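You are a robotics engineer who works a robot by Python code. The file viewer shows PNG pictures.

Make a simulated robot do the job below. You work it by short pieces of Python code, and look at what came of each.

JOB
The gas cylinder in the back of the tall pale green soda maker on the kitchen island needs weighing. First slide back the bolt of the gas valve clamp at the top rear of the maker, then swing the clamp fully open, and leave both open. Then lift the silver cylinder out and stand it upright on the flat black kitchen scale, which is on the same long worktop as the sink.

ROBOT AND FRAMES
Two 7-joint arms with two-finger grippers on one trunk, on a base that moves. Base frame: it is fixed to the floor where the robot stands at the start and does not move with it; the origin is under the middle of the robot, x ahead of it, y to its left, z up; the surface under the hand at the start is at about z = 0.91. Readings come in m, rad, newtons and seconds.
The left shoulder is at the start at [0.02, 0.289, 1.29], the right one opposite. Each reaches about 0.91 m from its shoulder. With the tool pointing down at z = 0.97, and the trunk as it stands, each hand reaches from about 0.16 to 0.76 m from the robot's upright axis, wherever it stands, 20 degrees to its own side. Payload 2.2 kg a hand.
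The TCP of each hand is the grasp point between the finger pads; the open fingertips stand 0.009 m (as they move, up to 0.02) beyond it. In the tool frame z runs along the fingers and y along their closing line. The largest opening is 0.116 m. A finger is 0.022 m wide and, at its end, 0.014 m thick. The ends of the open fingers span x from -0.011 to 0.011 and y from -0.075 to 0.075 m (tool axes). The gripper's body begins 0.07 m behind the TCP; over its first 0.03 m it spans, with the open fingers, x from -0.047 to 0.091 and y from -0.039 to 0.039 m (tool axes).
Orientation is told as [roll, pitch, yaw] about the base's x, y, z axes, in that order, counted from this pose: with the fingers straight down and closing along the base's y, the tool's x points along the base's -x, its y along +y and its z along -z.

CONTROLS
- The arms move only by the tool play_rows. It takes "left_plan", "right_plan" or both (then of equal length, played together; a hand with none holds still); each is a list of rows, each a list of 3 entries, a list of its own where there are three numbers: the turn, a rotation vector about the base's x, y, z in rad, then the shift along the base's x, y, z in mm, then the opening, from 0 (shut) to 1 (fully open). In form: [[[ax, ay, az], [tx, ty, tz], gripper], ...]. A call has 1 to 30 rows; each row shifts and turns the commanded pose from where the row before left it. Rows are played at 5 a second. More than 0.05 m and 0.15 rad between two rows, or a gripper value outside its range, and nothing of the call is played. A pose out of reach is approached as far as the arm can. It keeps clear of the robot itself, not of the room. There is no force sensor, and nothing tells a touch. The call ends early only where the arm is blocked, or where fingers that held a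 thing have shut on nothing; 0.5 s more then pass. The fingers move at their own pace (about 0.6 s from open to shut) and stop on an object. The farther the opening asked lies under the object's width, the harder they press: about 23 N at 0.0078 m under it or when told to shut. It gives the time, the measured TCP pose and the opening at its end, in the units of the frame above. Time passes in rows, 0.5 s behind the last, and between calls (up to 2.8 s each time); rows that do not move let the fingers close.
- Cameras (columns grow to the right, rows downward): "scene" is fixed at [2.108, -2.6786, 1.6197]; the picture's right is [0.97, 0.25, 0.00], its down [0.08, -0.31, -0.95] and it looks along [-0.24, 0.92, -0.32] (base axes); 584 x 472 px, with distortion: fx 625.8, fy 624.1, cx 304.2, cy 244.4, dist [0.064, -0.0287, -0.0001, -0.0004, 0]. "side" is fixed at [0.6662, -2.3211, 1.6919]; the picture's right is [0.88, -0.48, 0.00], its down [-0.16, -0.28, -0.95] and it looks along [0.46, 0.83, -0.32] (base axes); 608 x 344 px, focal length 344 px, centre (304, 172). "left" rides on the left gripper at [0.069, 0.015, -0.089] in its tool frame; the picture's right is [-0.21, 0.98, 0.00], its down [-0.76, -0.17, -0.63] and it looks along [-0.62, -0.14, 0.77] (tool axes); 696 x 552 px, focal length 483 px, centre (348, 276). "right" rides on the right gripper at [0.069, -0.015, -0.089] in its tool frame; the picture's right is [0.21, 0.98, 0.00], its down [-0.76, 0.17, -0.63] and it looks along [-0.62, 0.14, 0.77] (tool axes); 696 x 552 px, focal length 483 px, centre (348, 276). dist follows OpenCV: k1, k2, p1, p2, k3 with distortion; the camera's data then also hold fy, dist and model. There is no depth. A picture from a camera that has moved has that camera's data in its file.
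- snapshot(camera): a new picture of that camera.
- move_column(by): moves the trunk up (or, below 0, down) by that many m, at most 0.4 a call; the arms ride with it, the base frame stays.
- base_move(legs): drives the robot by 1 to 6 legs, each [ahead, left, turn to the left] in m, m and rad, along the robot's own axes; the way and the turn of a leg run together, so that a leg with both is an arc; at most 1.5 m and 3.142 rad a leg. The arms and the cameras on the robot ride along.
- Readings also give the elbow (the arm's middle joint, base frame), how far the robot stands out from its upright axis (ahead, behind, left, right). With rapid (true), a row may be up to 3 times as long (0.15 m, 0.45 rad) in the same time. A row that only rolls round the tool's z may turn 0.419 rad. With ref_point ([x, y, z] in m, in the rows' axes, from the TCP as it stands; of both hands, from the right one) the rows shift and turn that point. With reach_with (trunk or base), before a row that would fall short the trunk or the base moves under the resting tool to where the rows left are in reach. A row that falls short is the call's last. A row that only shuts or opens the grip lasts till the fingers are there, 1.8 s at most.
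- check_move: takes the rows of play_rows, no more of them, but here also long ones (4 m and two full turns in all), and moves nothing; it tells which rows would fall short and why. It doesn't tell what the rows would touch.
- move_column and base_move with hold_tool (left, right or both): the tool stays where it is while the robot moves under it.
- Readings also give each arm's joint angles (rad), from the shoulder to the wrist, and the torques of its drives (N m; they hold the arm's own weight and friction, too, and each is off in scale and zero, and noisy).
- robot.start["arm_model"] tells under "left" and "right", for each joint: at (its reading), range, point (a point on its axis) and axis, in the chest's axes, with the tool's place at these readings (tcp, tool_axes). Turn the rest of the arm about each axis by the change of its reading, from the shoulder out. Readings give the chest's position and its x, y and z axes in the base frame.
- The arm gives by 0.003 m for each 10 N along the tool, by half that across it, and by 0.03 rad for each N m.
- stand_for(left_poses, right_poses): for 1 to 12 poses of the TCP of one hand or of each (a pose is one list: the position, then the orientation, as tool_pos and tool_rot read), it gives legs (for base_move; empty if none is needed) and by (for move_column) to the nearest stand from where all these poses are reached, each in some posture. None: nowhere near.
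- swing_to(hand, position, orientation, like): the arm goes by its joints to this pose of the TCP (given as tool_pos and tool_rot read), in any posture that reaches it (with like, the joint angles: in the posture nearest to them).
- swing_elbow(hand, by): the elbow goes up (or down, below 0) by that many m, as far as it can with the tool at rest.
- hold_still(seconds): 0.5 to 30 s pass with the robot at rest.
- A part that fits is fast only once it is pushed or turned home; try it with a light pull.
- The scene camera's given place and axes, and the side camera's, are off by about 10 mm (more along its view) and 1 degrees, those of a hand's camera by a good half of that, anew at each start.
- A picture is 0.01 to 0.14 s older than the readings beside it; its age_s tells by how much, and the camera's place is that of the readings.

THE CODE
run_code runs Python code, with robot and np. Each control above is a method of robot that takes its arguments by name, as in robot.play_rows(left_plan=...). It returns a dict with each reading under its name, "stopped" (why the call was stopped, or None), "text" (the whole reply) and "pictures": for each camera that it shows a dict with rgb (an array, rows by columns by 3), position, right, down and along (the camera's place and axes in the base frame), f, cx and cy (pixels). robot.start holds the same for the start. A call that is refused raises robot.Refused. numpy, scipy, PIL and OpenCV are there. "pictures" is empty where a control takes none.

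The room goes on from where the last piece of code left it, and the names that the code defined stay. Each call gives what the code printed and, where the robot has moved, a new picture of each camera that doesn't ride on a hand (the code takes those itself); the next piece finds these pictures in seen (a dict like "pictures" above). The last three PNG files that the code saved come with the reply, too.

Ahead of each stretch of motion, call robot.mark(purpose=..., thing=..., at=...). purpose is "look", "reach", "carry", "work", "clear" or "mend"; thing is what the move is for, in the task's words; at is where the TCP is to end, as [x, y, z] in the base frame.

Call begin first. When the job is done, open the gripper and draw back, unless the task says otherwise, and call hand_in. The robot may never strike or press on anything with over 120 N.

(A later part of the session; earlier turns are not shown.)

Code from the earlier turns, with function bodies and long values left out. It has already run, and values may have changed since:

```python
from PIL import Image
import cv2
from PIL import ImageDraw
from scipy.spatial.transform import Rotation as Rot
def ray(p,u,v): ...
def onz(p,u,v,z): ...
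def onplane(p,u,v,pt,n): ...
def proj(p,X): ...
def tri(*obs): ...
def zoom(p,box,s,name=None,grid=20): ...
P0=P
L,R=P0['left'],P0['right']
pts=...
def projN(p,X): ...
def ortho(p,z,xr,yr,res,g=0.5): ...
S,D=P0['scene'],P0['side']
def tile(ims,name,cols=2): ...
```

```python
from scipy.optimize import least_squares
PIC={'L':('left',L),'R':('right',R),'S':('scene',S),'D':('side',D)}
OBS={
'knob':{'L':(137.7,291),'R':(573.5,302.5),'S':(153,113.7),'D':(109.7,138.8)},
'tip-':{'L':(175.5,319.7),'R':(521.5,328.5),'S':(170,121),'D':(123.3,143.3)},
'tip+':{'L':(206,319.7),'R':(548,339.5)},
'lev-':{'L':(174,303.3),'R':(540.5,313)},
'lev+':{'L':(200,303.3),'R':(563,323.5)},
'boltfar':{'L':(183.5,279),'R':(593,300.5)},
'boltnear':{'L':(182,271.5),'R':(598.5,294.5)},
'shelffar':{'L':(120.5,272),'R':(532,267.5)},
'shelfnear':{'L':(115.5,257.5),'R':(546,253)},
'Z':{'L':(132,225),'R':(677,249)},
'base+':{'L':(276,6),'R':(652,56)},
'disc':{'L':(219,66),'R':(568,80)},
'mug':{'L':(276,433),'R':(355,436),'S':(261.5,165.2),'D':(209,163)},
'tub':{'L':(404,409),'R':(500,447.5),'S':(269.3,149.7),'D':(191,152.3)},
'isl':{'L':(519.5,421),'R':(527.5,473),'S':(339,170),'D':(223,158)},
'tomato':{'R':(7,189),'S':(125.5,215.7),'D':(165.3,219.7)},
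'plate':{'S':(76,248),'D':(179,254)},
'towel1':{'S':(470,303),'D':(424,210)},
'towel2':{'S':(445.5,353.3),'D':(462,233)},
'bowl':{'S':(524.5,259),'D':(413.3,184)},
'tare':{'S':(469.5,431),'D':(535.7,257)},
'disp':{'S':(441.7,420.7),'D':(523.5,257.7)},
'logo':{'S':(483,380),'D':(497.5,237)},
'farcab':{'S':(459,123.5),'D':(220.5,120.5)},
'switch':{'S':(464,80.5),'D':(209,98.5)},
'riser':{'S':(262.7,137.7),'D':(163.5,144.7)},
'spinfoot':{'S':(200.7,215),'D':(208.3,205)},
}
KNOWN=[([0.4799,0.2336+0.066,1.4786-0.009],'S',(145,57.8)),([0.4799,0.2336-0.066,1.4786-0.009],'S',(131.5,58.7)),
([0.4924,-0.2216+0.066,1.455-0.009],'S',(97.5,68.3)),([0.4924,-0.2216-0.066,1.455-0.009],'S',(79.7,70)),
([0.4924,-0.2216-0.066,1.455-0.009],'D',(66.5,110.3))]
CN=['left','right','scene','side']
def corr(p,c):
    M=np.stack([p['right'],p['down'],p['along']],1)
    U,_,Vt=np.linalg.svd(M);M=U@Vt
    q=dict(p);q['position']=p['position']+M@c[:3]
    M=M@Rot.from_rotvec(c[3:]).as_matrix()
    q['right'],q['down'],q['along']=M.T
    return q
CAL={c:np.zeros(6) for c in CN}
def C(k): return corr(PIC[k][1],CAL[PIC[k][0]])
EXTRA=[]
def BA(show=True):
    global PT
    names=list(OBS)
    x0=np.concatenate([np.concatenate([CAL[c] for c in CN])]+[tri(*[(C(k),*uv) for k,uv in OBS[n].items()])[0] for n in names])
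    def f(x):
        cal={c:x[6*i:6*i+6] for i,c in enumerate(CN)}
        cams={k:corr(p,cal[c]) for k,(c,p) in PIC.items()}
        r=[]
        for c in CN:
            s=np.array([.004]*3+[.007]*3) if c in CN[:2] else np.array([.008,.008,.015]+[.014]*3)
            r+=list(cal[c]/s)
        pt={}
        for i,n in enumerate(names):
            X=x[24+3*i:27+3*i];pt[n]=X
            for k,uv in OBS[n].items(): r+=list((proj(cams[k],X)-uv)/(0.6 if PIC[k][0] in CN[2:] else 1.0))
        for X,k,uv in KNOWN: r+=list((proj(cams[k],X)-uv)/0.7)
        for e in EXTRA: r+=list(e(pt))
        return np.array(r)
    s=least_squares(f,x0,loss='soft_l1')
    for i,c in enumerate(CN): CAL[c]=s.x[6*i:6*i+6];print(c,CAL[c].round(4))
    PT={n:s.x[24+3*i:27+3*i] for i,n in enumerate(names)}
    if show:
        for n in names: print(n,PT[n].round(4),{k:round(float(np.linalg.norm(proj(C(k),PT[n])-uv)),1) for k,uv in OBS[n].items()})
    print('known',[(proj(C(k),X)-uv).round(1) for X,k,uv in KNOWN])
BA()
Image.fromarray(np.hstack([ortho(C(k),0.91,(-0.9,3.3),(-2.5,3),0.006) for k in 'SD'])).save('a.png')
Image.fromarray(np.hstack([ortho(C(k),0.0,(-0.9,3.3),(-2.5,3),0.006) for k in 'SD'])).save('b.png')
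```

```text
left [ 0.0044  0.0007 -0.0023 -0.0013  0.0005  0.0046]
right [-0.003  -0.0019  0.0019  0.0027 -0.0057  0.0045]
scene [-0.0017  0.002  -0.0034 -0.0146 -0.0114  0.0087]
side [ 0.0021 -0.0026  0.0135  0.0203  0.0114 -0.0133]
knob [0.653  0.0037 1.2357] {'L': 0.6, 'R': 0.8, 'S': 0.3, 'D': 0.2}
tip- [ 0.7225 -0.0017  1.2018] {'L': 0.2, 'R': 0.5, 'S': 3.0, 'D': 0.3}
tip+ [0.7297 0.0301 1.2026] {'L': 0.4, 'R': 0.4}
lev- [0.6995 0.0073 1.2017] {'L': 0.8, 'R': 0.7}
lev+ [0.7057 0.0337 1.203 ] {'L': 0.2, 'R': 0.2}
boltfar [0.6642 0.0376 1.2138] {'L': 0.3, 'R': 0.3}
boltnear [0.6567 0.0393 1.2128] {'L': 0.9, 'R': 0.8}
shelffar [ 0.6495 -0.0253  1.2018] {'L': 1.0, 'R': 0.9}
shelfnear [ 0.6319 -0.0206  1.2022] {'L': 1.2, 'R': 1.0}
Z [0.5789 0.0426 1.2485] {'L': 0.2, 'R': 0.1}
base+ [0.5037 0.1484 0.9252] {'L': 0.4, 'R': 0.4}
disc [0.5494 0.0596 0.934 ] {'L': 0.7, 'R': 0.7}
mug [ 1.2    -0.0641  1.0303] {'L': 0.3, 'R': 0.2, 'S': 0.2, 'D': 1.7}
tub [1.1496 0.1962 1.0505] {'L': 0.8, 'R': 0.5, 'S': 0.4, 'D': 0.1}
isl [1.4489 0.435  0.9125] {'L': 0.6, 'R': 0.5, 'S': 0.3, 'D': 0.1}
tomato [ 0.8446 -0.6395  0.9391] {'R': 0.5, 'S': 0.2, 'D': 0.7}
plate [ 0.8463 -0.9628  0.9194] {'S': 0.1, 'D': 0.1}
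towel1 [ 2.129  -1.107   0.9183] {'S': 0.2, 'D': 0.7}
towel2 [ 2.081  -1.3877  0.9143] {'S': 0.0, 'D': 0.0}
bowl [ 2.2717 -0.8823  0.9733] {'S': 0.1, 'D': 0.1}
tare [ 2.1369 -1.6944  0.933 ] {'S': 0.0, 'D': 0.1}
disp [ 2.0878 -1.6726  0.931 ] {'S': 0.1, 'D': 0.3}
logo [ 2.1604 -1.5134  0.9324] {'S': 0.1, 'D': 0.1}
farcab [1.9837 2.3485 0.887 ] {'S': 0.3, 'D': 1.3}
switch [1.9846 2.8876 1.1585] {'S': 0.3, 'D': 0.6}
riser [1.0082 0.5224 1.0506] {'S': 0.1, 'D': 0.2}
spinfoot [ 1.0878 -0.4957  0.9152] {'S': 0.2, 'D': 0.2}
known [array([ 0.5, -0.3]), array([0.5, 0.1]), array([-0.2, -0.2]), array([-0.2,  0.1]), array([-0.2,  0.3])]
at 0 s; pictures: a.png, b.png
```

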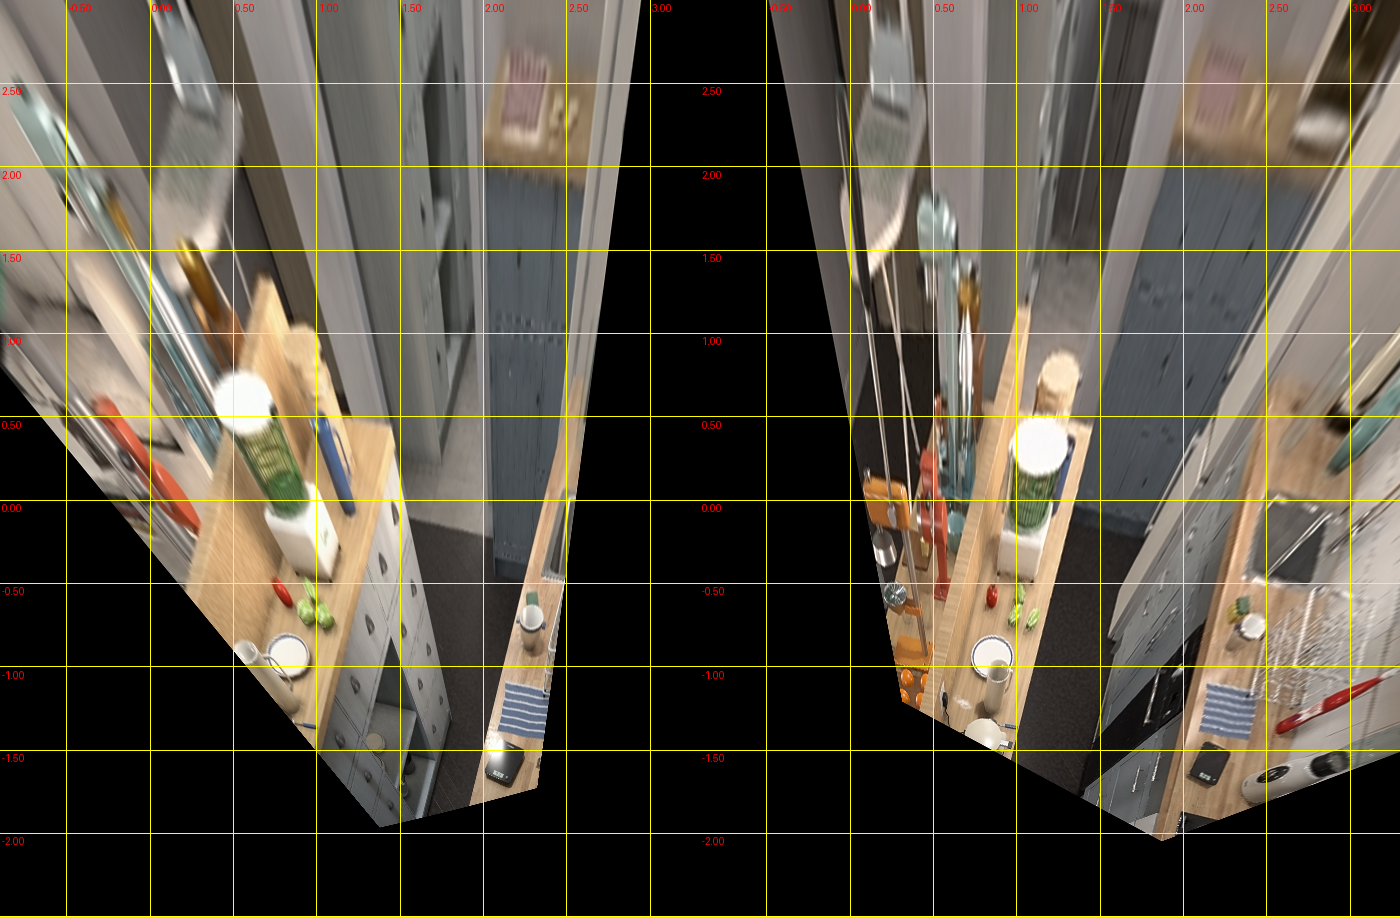

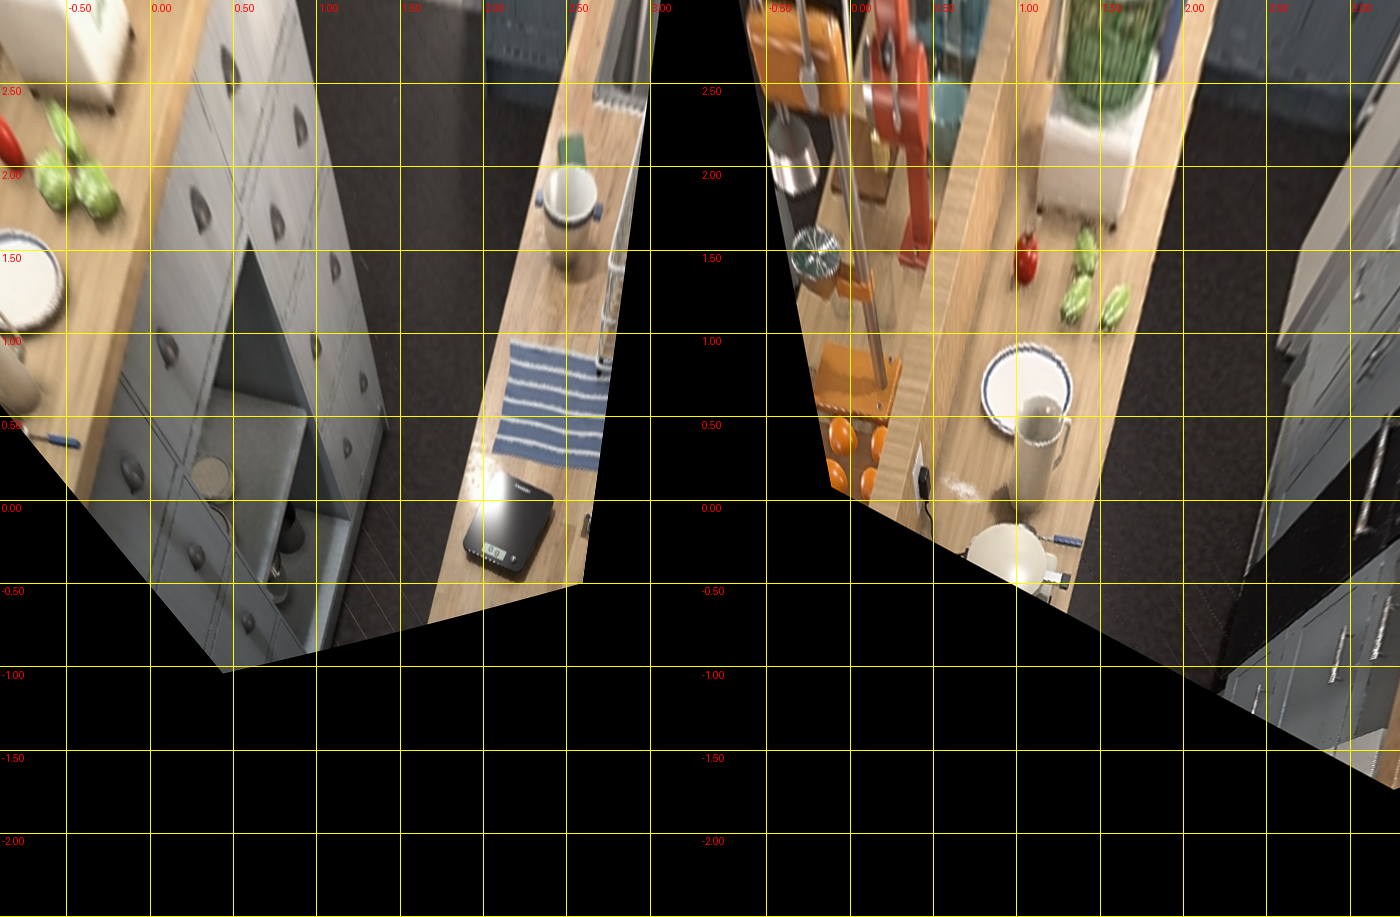

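```python
Lc,Rc,Sc,Dc=[C(k) for k in 'LRSD']
a=onz(Lc,519.5,421,.912);b=onz(Sc,0,321,.912);print('island dir',np.degrees(np.arctan2(*(a-b)[:2])))
a=onz(Lc,276,6,.925);b=onz(Lc,287,197,.925);c=onz(Lc,151,3,.925);print(np.degrees(np.arctan2((b-a)[1],(b-a)[0])),np.degrees(np.arctan2(*(a-c)[:2])))
TH=np.radians(-13.3);RM=Rot.from_euler('z',TH).as_matrix()
def M(X): return (RM.T@np.array(X,float)).round(4)
def W(X): return RM@np.array(X,float)
for n in PT: print(n,M(PT[n]))
print('base',M(a),M(b),M(c),M(onz(Rc,434,181,.925)))
print('col top rear -v corner',[ (M(t[0]),t[1]) for t in [tri((Lc,131,266),(Rc,582,275))]])
print('head top rear -v corner',[ (M(t[0]),t[1]) for t in [tri((Lc,125,249),(Rc,618,262))]])
for z in [1.23,1.24]:
    print(z,'col rear edge',M(onz(Lc,160,269.5,z)),M(onz(Rc,600,286,z)))
print('bottle1',[ (M(t[0]),t[1]) for t in [tri((Rc,451,150),(Sc,131.3,142.5))]])
print('bottle2',[ (M(t[0]),t[1]) for t in [tri((Rc,392,243),(Sc,151,143.5))]])
print('brass',[ (M(t[0]),t[1]) for t in [tri((Lc,172,301),(Rc,533,310))]])
for uv in [(157.7,124),(169,124),(163.3,122.7),(163.3,127),(163.3,130),(157.3,138),(170.5,138),(171,121)]:
    print(uv,M(onplane(Sc,*uv,W([0,.181,0]),W([0,1,0]))))
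for uv in [(209,300),(203,277),(172,301),(166,280)]: print('L brass',M(onz(Lc,*uv,1.193)))
for uv in [(533,310),(554,286),(538,311)]: print('R brass',M(onz(Rc,*uv,1.193)))
for z in [1.0,1.02,1.04]: print('cup',M(onz(Lc,253,216,z)),M(onz(Rc,471,212,z)),M(onz(Rc,504,166,z)))
print('iron tip',[ (M(t[0]),t[1]) for t in [tri((Sc,176.5,133.5),(Dc,27,149))]])
print('iron',[ (M(t[0]),t[1]) for t in [tri((Sc,255,100),(Dc,71.5,118.5))]])
print('board corner',[ (M(t[0]),t[1]) for t in [tri((Sc,281,116.5),(Dc,90,127.5))]])
```

```text
island dir 13.943066170117454
-14.187877763259548 13.767364621859803
knob [0.6346 0.1538 1.2357]
tip- [0.7035 0.1646 1.2018]
tip+ [0.7032 0.1971 1.2026]
lev- [0.679  0.168  1.2017]
lev+ [0.679  0.1952 1.203 ]
boltfar [0.6377 0.1894 1.2138]
boltnear [0.63   0.1893 1.2128]
shelffar [0.6379 0.1248 1.2018]
shelfnear [0.6197 0.1253 1.2022]
Z [0.5535 0.1747 1.2485]
base+ [0.4561 0.2603 0.9252]
disc [0.521  0.1844 0.934 ]
mug [1.1825 0.2137 1.0303]
tub [1.0737 0.4554 1.0505]
isl [1.3099 0.7567 0.9125]
tomato [ 0.9691 -0.428   0.9391]
plate [ 1.0451 -0.7423  0.9194]
towel1 [ 2.3265 -0.5875  0.9183]
towel2 [ 2.3444 -0.8718  0.9143]
bowl [ 2.4137 -0.3361  0.9733]
tare [ 2.4694 -1.1573  0.933 ]
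disp [ 2.4166 -1.1475  0.931 ]
logo [ 2.4506 -0.9758  0.9324]
farcab [1.3902 2.7418 0.887 ]
switch [1.2671 3.2667 1.1585]
riser [0.8609 0.7404 1.0506]
spinfoot [ 1.1726 -0.2321  0.9152]
base [0.4557 0.2602 0.925 ] [0.7134 0.2562 0.925 ] [0.4545 0.113  0.925 ] [0.7101 0.1119 0.925 ]
col top rear -v corner [(array([0.6137, 0.1496, 1.2248]), [0.0003, 0.0003])]
head top rear -v corner [(array([0.5862, 0.1558, 1.2362]), [0.0002, 0.0002])]
1.23 col rear edge [0.6131 0.1774 1.23  ] [0.6144 0.1671 1.23  ]
1.24 col rear edge [0.6051 0.1822 1.24  ] [0.6097 0.1573 1.24  ]
bottle1 [(array([0.5991, 0.0307, 1.1177]), [0.0012, 0.0012])]
bottle2 [(array([0.7141, 0.031 , 1.1214]), [0.0001, 0.0001])]
brass [(array([0.6821, 0.1637, 1.1958]), [0.0002, 0.0002])]
(157.7, 124) [0.6315 0.181  1.1834]
(169, 124) [0.6997 0.181  1.1878]
(163.3, 122.7) [0.6662 0.181  1.1917]
(163.3, 127) [0.6638 0.181  1.1715]
(163.3, 130) [0.6622 0.181  1.1573]
(157.3, 138) [0.6209 0.181  1.1165]
(170.5, 138) [0.7014 0.181  1.1225]
(171, 121) [0.7132 0.181  1.2025]
L brass [0.6831 0.2015 1.193 ]
L brass [0.6518 0.2007 1.193 ]
L brass [0.6849 0.1624 1.193 ]
L brass [0.6562 0.1625 1.193 ]
R brass [0.6836 0.166  1.193 ]
R brass [0.6504 0.164  1.193 ]
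R brass [0.6825 0.1713 1.193 ]
cup [0.7007 0.2171 1.    ] [0.6984 0.1488 1.    ] [0.6269 0.1481 1.    ]
cup [0.6881 0.2214 1.02  ] [0.6899 0.1383 1.02  ] [0.621  0.1375 1.02  ]
cup [0.6755 0.2258 1.04  ] [0.6813 0.1278 1.04  ] [0.6151 0.127  1.04  ]
iron tip [(array([-0.4014,  1.5489,  0.8766]), [0.0104, 0.0104])]
iron [(array([-0.3015,  2.4822,  1.0198]), [0.0008, 0.0008])]
board corner [(array([-0.2057,  2.7503,  0.8577]), [0.004, 0.004])]
at 0 s; pictures: none, as the robot has not moved
```

```python
TH=np.radians(-13.9);RM=Rot.from_euler('z',TH).as_matrix()
for n in ['knob','tip-','tip+','lev-','lev+','boltfar','boltnear','shelffar','shelfnear','Z','isl','tare','disp','logo']: print(n,M(PT[n]))
zoom(D,(0,150,160,310),6,'a.png',10)
for uv in [(90,177),(70,196),(45,221),(5,260)]: print(M(onz(Dc,*uv,.912)))
print('L top',M(onz(Lc,400,0,.912)),'R top',M(onz(Rc,695,0,.912)))
R0=np.diag([-1.,1,-1])
def ori(lean,yaw=np.pi):  # lean>0: fingers point away from the robot (+u)
    return Rot.from_euler('z',TH)*Rot.from_euler('y',-np.radians(lean))*Rot.from_euler('z',yaw)
def pose(m,lean,yaw=np.pi): return list(map(float,W(m)))+list(map(float,ori(lean,yaw).as_euler('xyz')))
ps=[pose([.636,.16,1.24],0),pose([.636,.13,1.24],0),pose([.70,.188,1.21],-15),pose([.62,.188,1.28],40),pose([.662,.188,1.19],-15),pose([.662,.188,1.31],-15)]
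r=robot.stand_for(left_poses=ps);print(r)
```

```text
knob [0.633  0.1604 1.2357]
tip- [0.7017 0.1719 1.2018]
tip+ [0.7011 0.2045 1.2026]
lev- [0.6772 0.1751 1.2017]
lev+ [0.6769 0.2023 1.203 ]
boltfar [0.6357 0.196  1.2138]
boltnear [0.628  0.1959 1.2128]
shelffar [0.6365 0.1315 1.2018]
shelfnear [0.6184 0.1318 1.2022]
Z [0.5517 0.1804 1.2485]
isl [1.3019 0.7703 0.9125]
tare [ 2.4814 -1.1314  0.933 ]
disp [ 2.4285 -1.1221  0.931 ]
logo [ 2.4606 -0.9501  0.9324]
[0.3958 0.4648 0.912 ]
[0.3883 0.1064 0.912 ]
[ 0.3874 -0.2376  0.912 ]
[ 0.3825 -0.6015  0.912 ]
L top [0.4454 0.4126 0.912 ] R top [0.3881 0.2704 0.912 ]
{'stopped': None, 'text': 'legs: [[0.0, 0.0, -1.047]]\nby: 0.0', 'legs': [[0.0, 0.0, -1.047]], 'by': 0.0, 'pictures': {}}
at 0 s; pictures: scene, side, a.png
```

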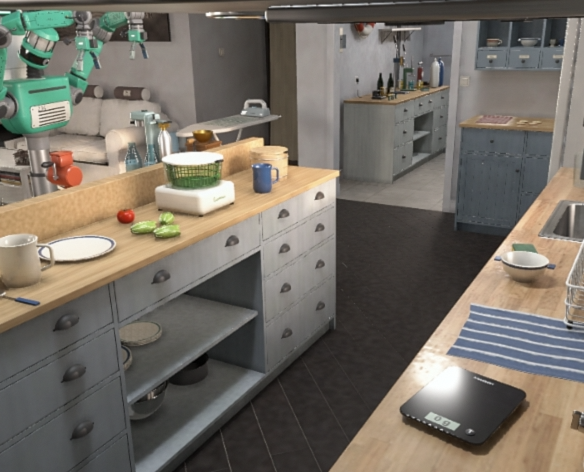

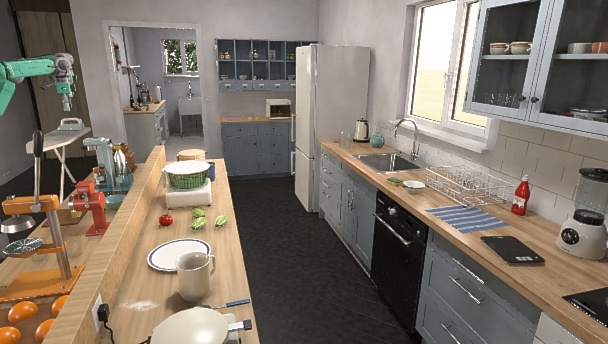

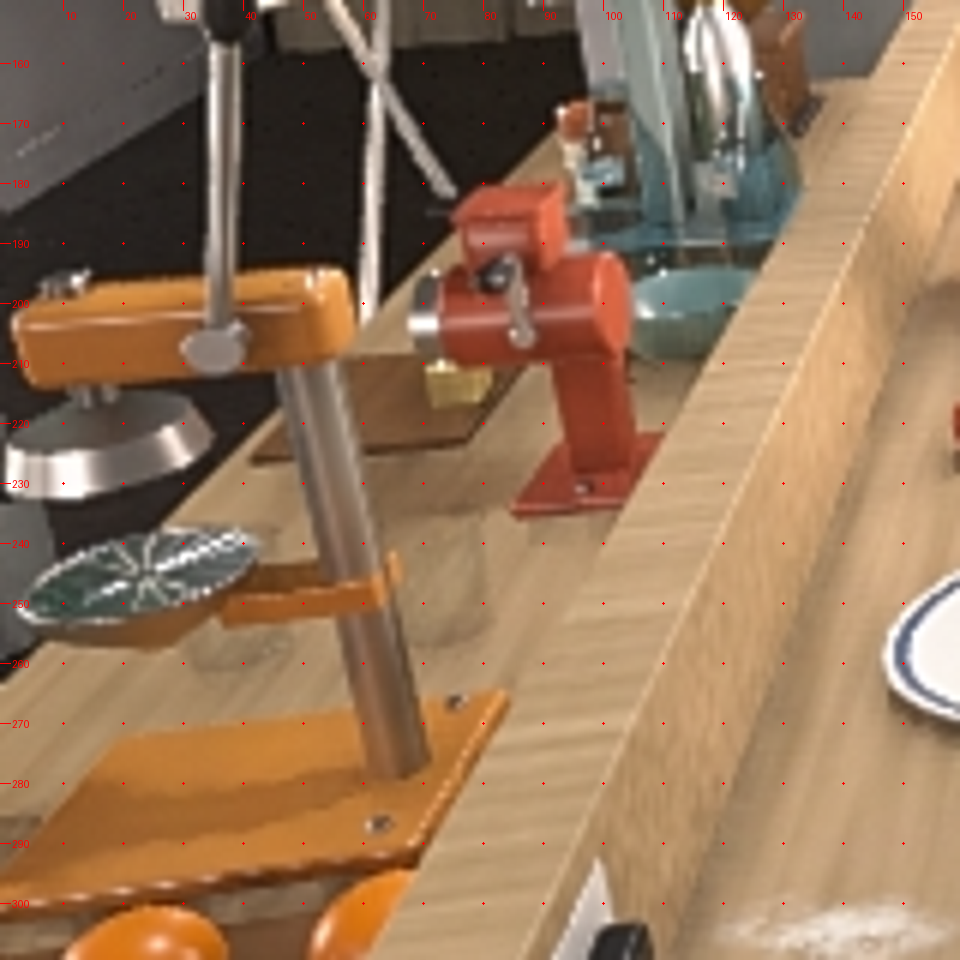

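```python
st=robot.start
def cur(r=None,h='left'):
    r=r or st
    return np.array(r[h+'_tool_pos']),Rot.from_euler('xyz',r[h+'_tool_rot'])
def rows_from(p0,R0_,seq):
    rows=[]
    for p,Rr,g in seq:
        rows.append([[float(x) for x in (Rr*R0_.inv()).as_rotvec()],[float(x) for x in (np.array(p)-p0)*1000],float(g)]);p0,R0_=np.array(p),Rr
    return rows
for turn,ub in [(-45,-0.02),(-60,-0.03)]:
    B=Rot.from_euler('z',np.radians(turn));t=W([ub,0,0])
    p0,Rr=cur()
    wps=[([.636,.16,1.31],0),([.636,.16,1.24],0),([.636,.13,1.24],0),([.70,.188,1.21],-20),([.67,.188,1.26],10),([.62,.188,1.28],40),([.662,.188,1.19],-15),([.662,.188,1.32],-15)]
    seq=[(B.inv().apply(W(m)-t),B.inv()*ori(l),0.5) for m,l in wps]
    r=robot.check_move(left_plan=rows_from(p0,Rr,seq));print(turn,r['text'])
print('grey thing',M(onz(Dc,3,257,0)),M(onz(Dc,8,245,0.1)),M(onz(Dc,7,234,.25)))
print('iron legs',M(onz(Dc,61,205,0)),M(onz(Dc,75,183,0)))
print('board',[M(onz(Dc,*uv,.865)) for uv in [(27,149),(40,152),(60,147),(75,140),(90,130)]])
print('board',[M(onz(Sc,*uv,.865)) for uv in [(176,134),(190,136),(220,132),(250,125),(281,117)]])
tile([zoom(S,(0,100,220,230),5),zoom(D,(0,110,220,270),5)],'a.png',1)
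```

```text
-45 every row is in reach
-60 left hand would fall short: row 1, 5, 6, 7 (row 1: joint 1, 7 at its end (1 is at the shoulder); short by 0.006 m and 0.035 rad; another posture of the arm reaches the last pose; with reach_with the robot looks for a place from which the rows are in reach)
grey thing [-0.6292  1.1924  0.    ] [-0.5817  1.2164  0.1   ] [-0.5152  1.1207  0.25  ]
iron legs [-0.5756  2.3713 -0.    ] [-0.6808  3.2031  0.    ]
board [array([-0.4612,  1.645 ,  0.865 ]), array([-0.2993,  1.496 ,  0.865 ]), array([-0.1993,  1.6729,  0.865 ]), array([-0.1664,  1.9846,  0.865 ]), array([-0.1804,  2.5527,  0.865 ])]
board [array([-0.4128,  1.5301,  0.865 ]), array([-0.2621,  1.505 ,  0.865 ]), array([-0.1731,  1.75  ,  0.865 ]), array([-0.1635,  2.1432,  0.865 ]), array([-0.1756,  2.6491,  0.865 ])]
at 0 s; pictures: scene, side, a.png
```

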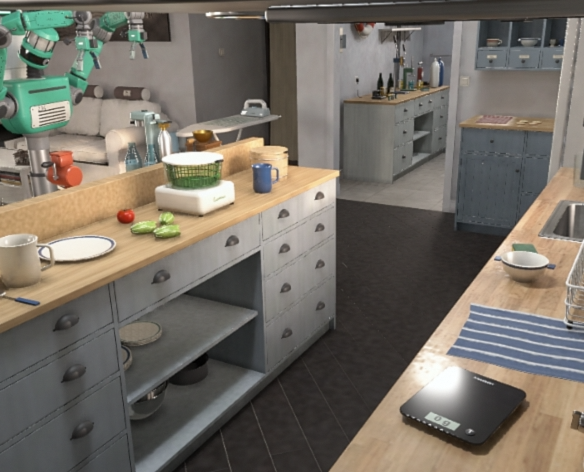

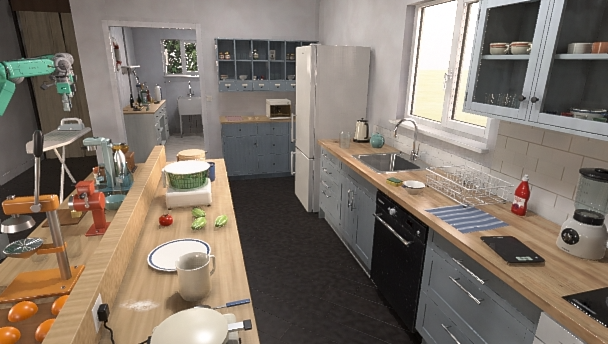

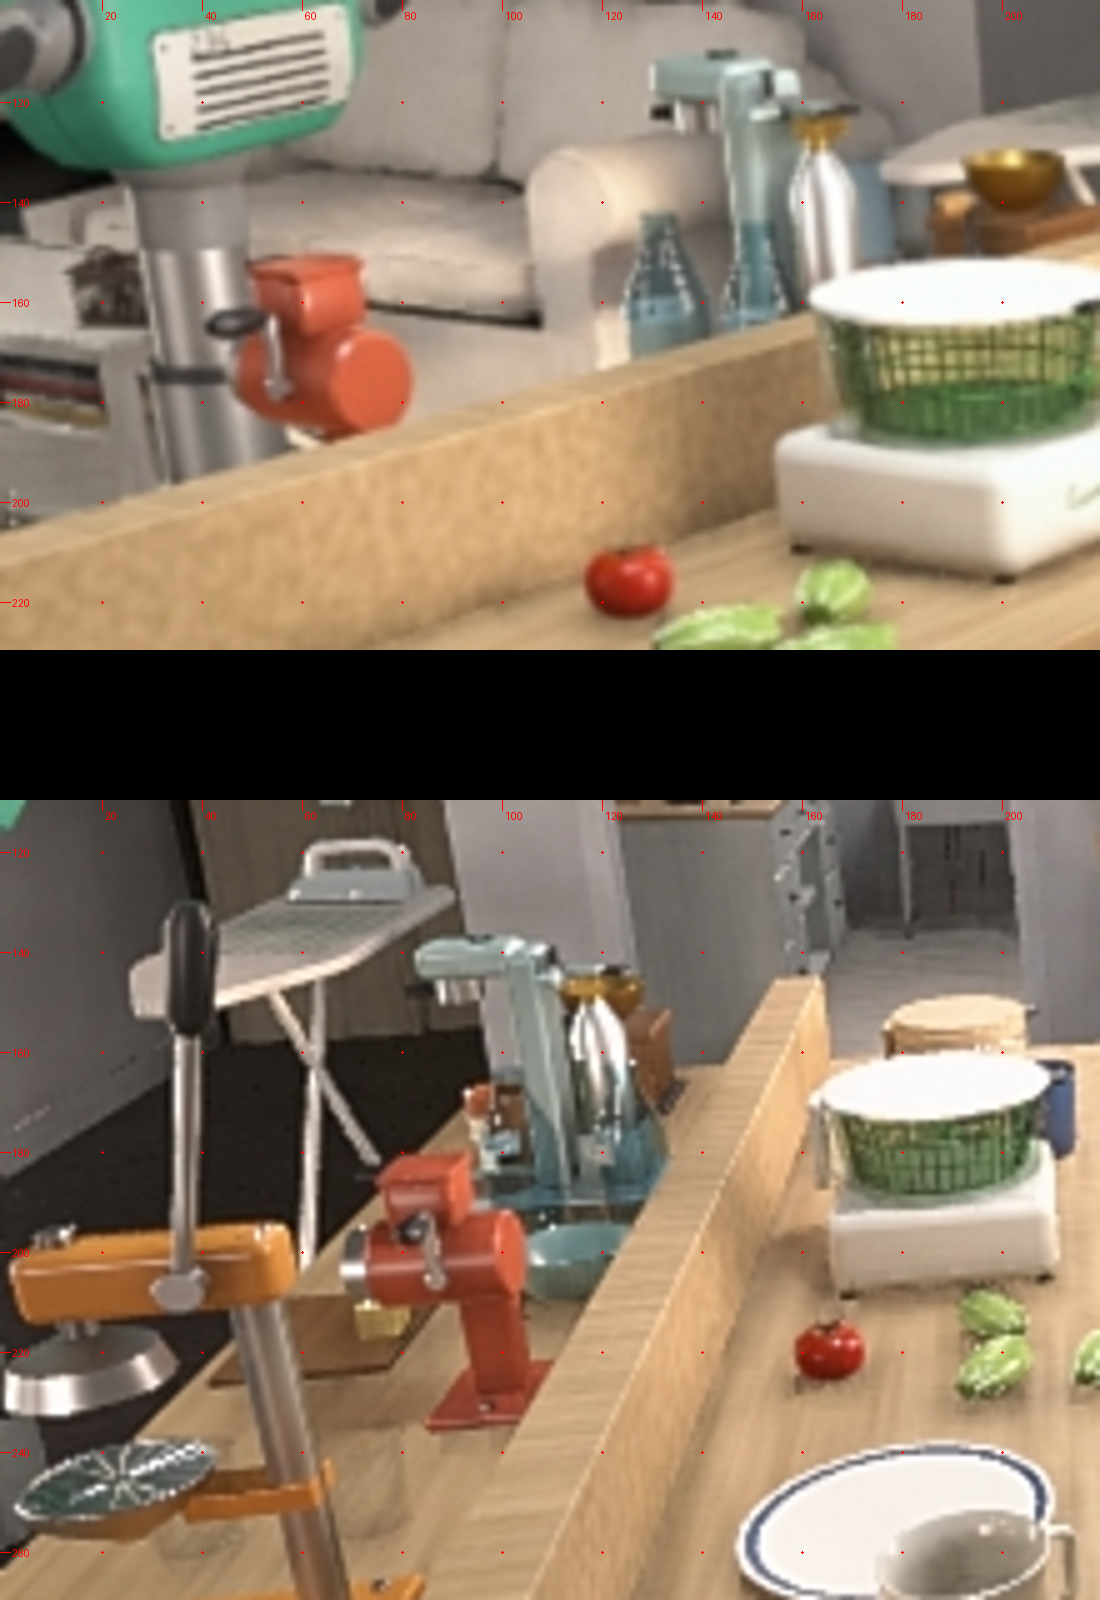

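```python
AM=robot.start['arm_model']
def fk(q,h='left'):
    m=AM[h];Rr=np.eye(3);t=np.zeros(3);pts=[]
    for i in range(7):
        p=np.array(m['point'][i]);a=np.array(m['axis'][i]);a=a/np.linalg.norm(a)
        pts.append(Rr@p+t)
        Q=Rot.from_rotvec(a*(q[i]-m['at'][i])).as_matrix()
        t=t+Rr@(p-Q@p);Rr=Rr@Q
    return Rr@np.array(m['tcp'])+t,Rr@np.array(m['tool_axes']).T,np.array(pts)
def ik(p,Rt,q0,h='left'):
    rg=np.array(AM[h]['range'])
    def f(q):
        a,b,_=fk(q,h)
        return np.concatenate([(a-p)*10,Rot.from_matrix(b@Rt.T).as_rotvec()*3,0.02*(q-q0)])
    s=least_squares(f,np.clip(q0,rg[:,0]+1e-3,rg[:,1]-1e-3),bounds=(rg[:,0],rg[:,1]))
    return s.x,np.linalg.norm(s.fun[:6])
from scipy.spatial.transform import Slerp
def sim(turn,ub,vb,wps,yaw=np.pi,zc=1.2887):
    B=Rot.from_euler('z',np.radians(turn));t=W([ub,vb,zc])+B.apply([.005,0,0])
    q=np.array(AM['left']['at']);p0,T0,_=fk(q)
    for m,l in wps:
        p=B.inv().apply(W(m)-t);T=(B.inv()*ori(l,yaw)).as_matrix()@R0
        sl=Slerp([0,1],Rot.from_matrix([T0,T]))
        for s in np.linspace(0,1,7)[1:]: q,e=ik(p0+(p-p0)*s,sl(s).as_matrix(),q)
        p0,T0=p,T
        print(m,l,q.round(2),round(e,3),'elbow',M(B.apply(fk(q)[2][3])+t).round(2))
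for c in [(-45,-.02,0),(-48,-.02,.08)]:
    print(c);sim(*c,wps)
print('unflipped')
w2=[([.636,.16,1.31],-15),([.636,.16,1.24],-15),([.70,.188,1.21],-25),([.67,.188,1.26],5),([.62,.188,1.28],35),([.662,.188,1.19],-30),([.662,.188,1.32],-30)]
sim(-60,-.02,0,w2,0)
```

```text
(-45, -0.02, 0)
[0.636, 0.16, 1.31] 0 [ 2.47  1.01  0.93  1.54 -1.14 -1.75 -2.18] 0.0 elbow [0.43 0.41 1.45]
[0.636, 0.16, 1.24] 0 [ 2.4   1.08  0.89  1.65 -1.21 -1.62 -2.14] 0.0 elbow [0.43 0.43 1.42]
[0.636, 0.13, 1.24] 0 [ 2.36  1.01  0.9   1.63 -1.18 -1.59 -2.11] 0.0 elbow [0.44 0.4  1.43]
[0.7, 0.188, 1.21] -20 [ 2.11  0.89  0.9   1.05 -0.97 -1.83 -2.53] 0.0 elbow [0.48 0.35 1.4 ]
[0.67, 0.188, 1.26] 10 [ 2.44  1.13  0.9   1.65 -1.37 -1.59 -2.19] 0.0 elbow [0.42 0.44 1.41]
[0.62, 0.188, 1.28] 40 [ 2.61  1.36  0.91  2.2  -1.88 -1.57 -1.86] 0.0 elbow [0.39 0.5  1.37]
[0.662, 0.188, 1.19] -15 [ 2.2   1.04  0.9   1.38 -1.07 -1.71 -2.36] 0.0 elbow [0.45 0.4  1.4 ]
[0.662, 0.188, 1.32] -15 [ 2.34  0.92  0.96  1.18 -1.   -1.96 -2.39] 0.0 elbow [0.45 0.38 1.44]
(-48, -0.02, 0.08)
[0.636, 0.16, 1.31] 0 [ 2.42  0.92  0.96  1.53 -1.1  -1.7  -2.06] 0.0 elbow [0.45 0.44 1.46]
[0.636, 0.16, 1.24] 0 [ 2.34  0.98  0.92  1.64 -1.17 -1.58 -2.02] 0.0 elbow [0.46 0.45 1.43]
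[0.636, 0.13, 1.24] 0 [ 2.31  0.91  0.94  1.6  -1.14 -1.55 -2.  ] 0.0 elbow [0.47 0.42 1.44]
[0.7, 0.188, 1.21] -20 [ 2.08  0.84  0.94  1.07 -0.94 -1.8  -2.41] 0.0 elbow [0.5  0.39 1.4 ]
[0.67, 0.188, 1.26] 10 [ 2.4   1.04  0.92  1.65 -1.33 -1.56 -2.06] 0.0 elbow [0.45 0.47 1.43]
[0.62, 0.188, 1.28] 40 [ 2.56  1.18  0.9   2.18 -1.84 -1.54 -1.66] 0.0 elbow [0.43 0.52 1.41]
[0.662, 0.188, 1.19] -15 [ 2.15  0.97  0.95  1.39 -1.03 -1.68 -2.24] 0.0 elbow [0.48 0.43 1.4 ]
[0.662, 0.188, 1.32] -15 [ 2.29  0.87  1.    1.19 -0.96 -1.93 -2.26] 0.0 elbow [0.47 0.41 1.45]
unflipped
[0.636, 0.16, 1.31] -15 [ 2.97  1.27  0.47  1.56 -1.03 -2.01  1.02] 0.121 elbow [0.48 0.39 1.4 ]
[0.636, 0.16, 1.24] -15 [ 2.97  1.46  0.49  1.69 -1.18 -2.    1.07] 0.0 elbow [0.49 0.41 1.34]
[0.7, 0.188, 1.21] -25 [ 2.67  1.29  0.45  1.3  -1.04 -1.94  0.72] 0.0 elbow [0.5  0.37 1.38]
[0.67, 0.188, 1.26] 5 [ 2.97  1.57  0.67  1.78 -1.54 -2.01  1.  ] 0.128 elbow [0.48 0.42 1.31]
[0.62, 0.188, 1.28] 35 [ 2.09  1.78  1.69  2.32 -1.84 -1.93  1.15] 0.0 elbow [0.44 0.47 1.27]
[0.662, 0.188, 1.19] -30 [ 0.74  1.6   2.57  1.57 -1.14 -2.01  0.93] 0.35 elbow [0.48 0.42 1.3 ]
[0.662, 0.188, 1.32] -30 [ 0.9   1.74  2.57  1.65 -0.97 -2.01  1.02] 1.021 elbow [0.45 0.45 1.34]
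at 0 s; pictures: none, as the robot has not moved
```

```python
def leg(frm,to):
    th=to[2]-frm[2];d=np.array(to[:2])-np.array(frm[:2]);a=-(frm[2]+th/2)
    v=np.array([[np.cos(a),-np.sin(a)],[np.sin(a),np.cos(a)]])@d/np.sinc(th/2/np.pi)
    return [float(v[0]),float(v[1]),float(th)]
def show(r):
    p,Rr=cur(r);z=RM.T@Rr.apply([0,0,-1]);b=r['robot x, y, heading']
    print('t',r['time'],'stopped',r['stopped'],'tcp',M(p),'lean',round(np.degrees(np.arctan2(z[0],-z[2])),1),'w',r['left_gripper_width'],'\n q',r['left_joint angles'],'\n tau',r['left_joint torques'],'\n base',M([b[0],b[1],0])[:2],round(np.degrees(b[2]-TH),1),'elbow',M(r['left_elbow']),'out',r['stands out'],'chest z',r['chest position'][2])
def snap(c,key=None):
    p=robot.snapshot(camera=c)['pictures'][c]
    if key: PIC[key]=(c,p)
    return p
robot.mark(purpose='reach',thing='bolt of the gas valve clamp',at=list(map(float,W([.635,.160,1.238]))))
lg=leg(st['robot x, y, heading'],[*W([-.02,.05,0])[:2],np.radians(-45)]);print(lg)
st=robot.base_move(legs=[lg]);show(st)
Image.fromarray(snap('left','L1')['rgb']).save('l.png')
Image.fromarray(snap('right','R1')['rgb']).save('r.png')
```

```text
[-0.029088318140469013, 0.04810323025249067, -0.7873981633974483]
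t 2.3 stopped None tcp [0.5098 0.0031 1.4784] lean -0.1 w 0.1145 
 q [2.724, 0.312, 0.719, 1.234, -0.51, -1.747, 0.52] 
 tau [17.98, -0.97, 4.51, -6.83, -0.07, 0.04, 0.0] 
 base [-0.0195  0.0529] -30.8 elbow [0.3299 0.2832 1.6054] out [0.545, 0.302, 0.463, 0.455] chest z 1.2889
at 2 s; pictures: scene, side, l.png, r.png
```

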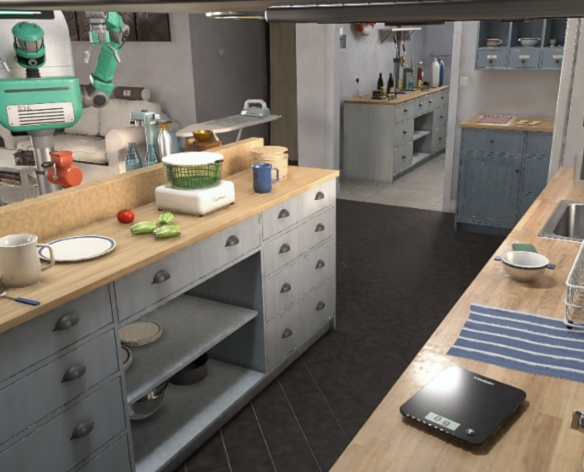

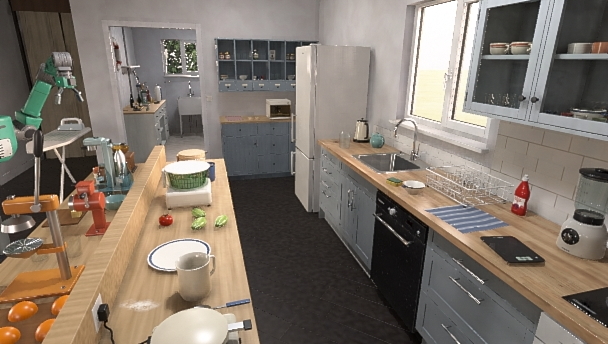

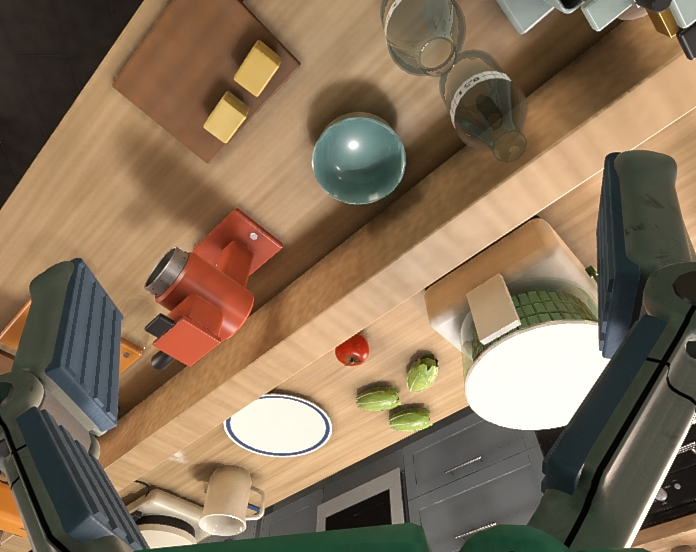

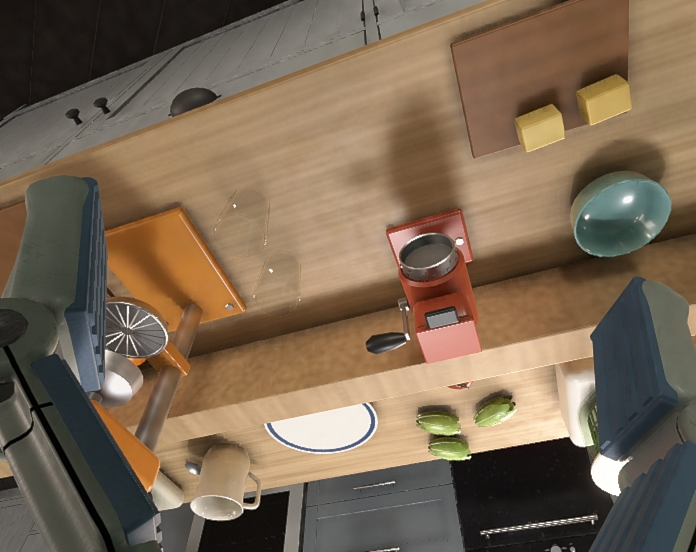

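```python
CMD=[*cur(st),1.0]
def seg(a,b,n=None,vmax=.035,wmax=.135):
    p0,Ra,g0=a;p1,Rb,g1=b
    rv=(Rb*Ra.inv()).as_rotvec()
    if n is None: n=int(np.ceil(max(np.linalg.norm(p1-p0)/vmax,np.linalg.norm(rv)/wmax)))+1
    w=np.ones(n)
    if n>2: w[0]=w[-1]=.5
    s=np.cumsum(w)/w.sum()
    return [(p0+(p1-p0)*k,Rot.from_rotvec(rv*k)*Ra,g0+(g1-g0)*k) for k in s]
def play(seq,check=True):
    global st,CMD
    rows=rows_from(CMD[0],CMD[1],seq)
    if check:
        t=robot.check_move(left_plan=rows)['text']
        if 'every row is in reach' not in t: raise RuntimeError(t)
    st=robot.play_rows(left_plan=rows);CMD=list(seq[-1]);show(st)
    p,Rr=cur(st);print(' err mm',(M(p-CMD[0])*1000).round(1),'rot',(RM.T@(Rr*CMD[1].inv()).as_rotvec()).round(3))
def T(m,lean,g): return (W(m),ori(lean),g)
play(seg(CMD,T([.645,.160,1.305],-8,.33)))
Image.fromarray(snap('left','L2')['rgb']).save('l.png')
for n in ['knob','tip-','tip+','boltfar','boltnear','shelffar','shelfnear','Z']: print(n,proj(C('L2'),PT[n]).round(1))
```

```text
t 8.1 stopped None tcp [0.6439 0.1601 1.3053] lean -8.2 w 0.0359 
 q [2.318, 0.871, 1.023, 1.363, -1.021, -1.803, -2.187] 
 tau [20.02, -8.89, 8.48, -3.13, 0.15, -0.08, -0.06] 
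 base [-0.0195  0.0529] -30.8 elbow [0.4463 0.4086 1.4495] out [0.62, 0.301, 0.63, 0.452] chest z 1.289
 err mm [-1.1  0.1  0.3] rot [-0.002  0.003 -0.003]
knob [340.8 143.6]
tip- [ 248.9 -104.6]
tip+ [150.1 -72.4]
boltfar [249.  126.3]
boltnear [256.6 141.6]
shelffar [409.   72.3]
shelfnear [413.9 114.9]
Z [339.5 318.1]
at 8 s; pictures: scene, side, l.png
```

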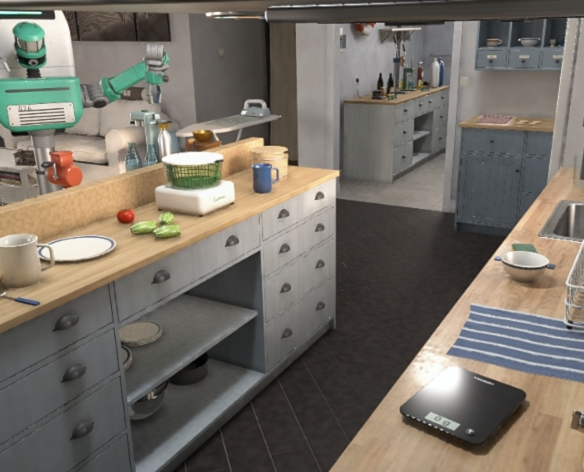

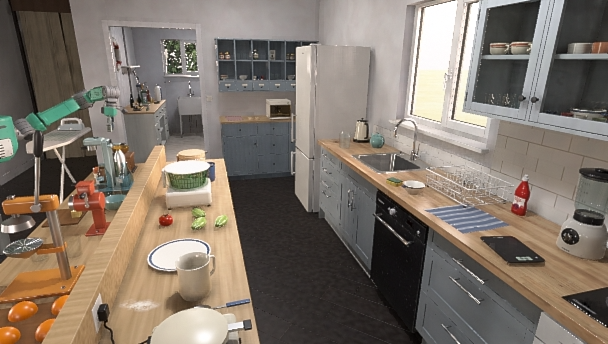

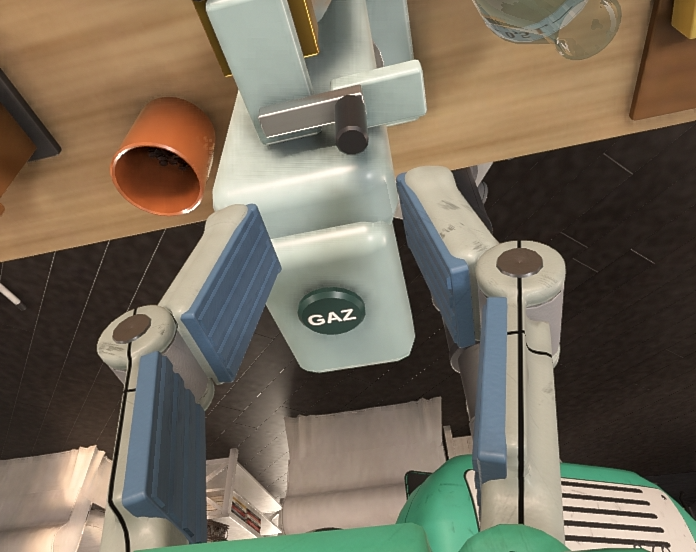

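```python
zoom(PIC['L2'][1],(180,0,440,200),5,'a.png')
tile([zoom(PIC['L1'][1],(576,0,696,80),6,grid=10),zoom(PIC['L2'][1],(270,270,390,350),6,grid=10),zoom(L,(110,245,215,325),7,grid=10),zoom(R,(515,245,620,345),7,grid=10)],'b.png')
```

```text
at 8 s; pictures: a.png, b.png
```

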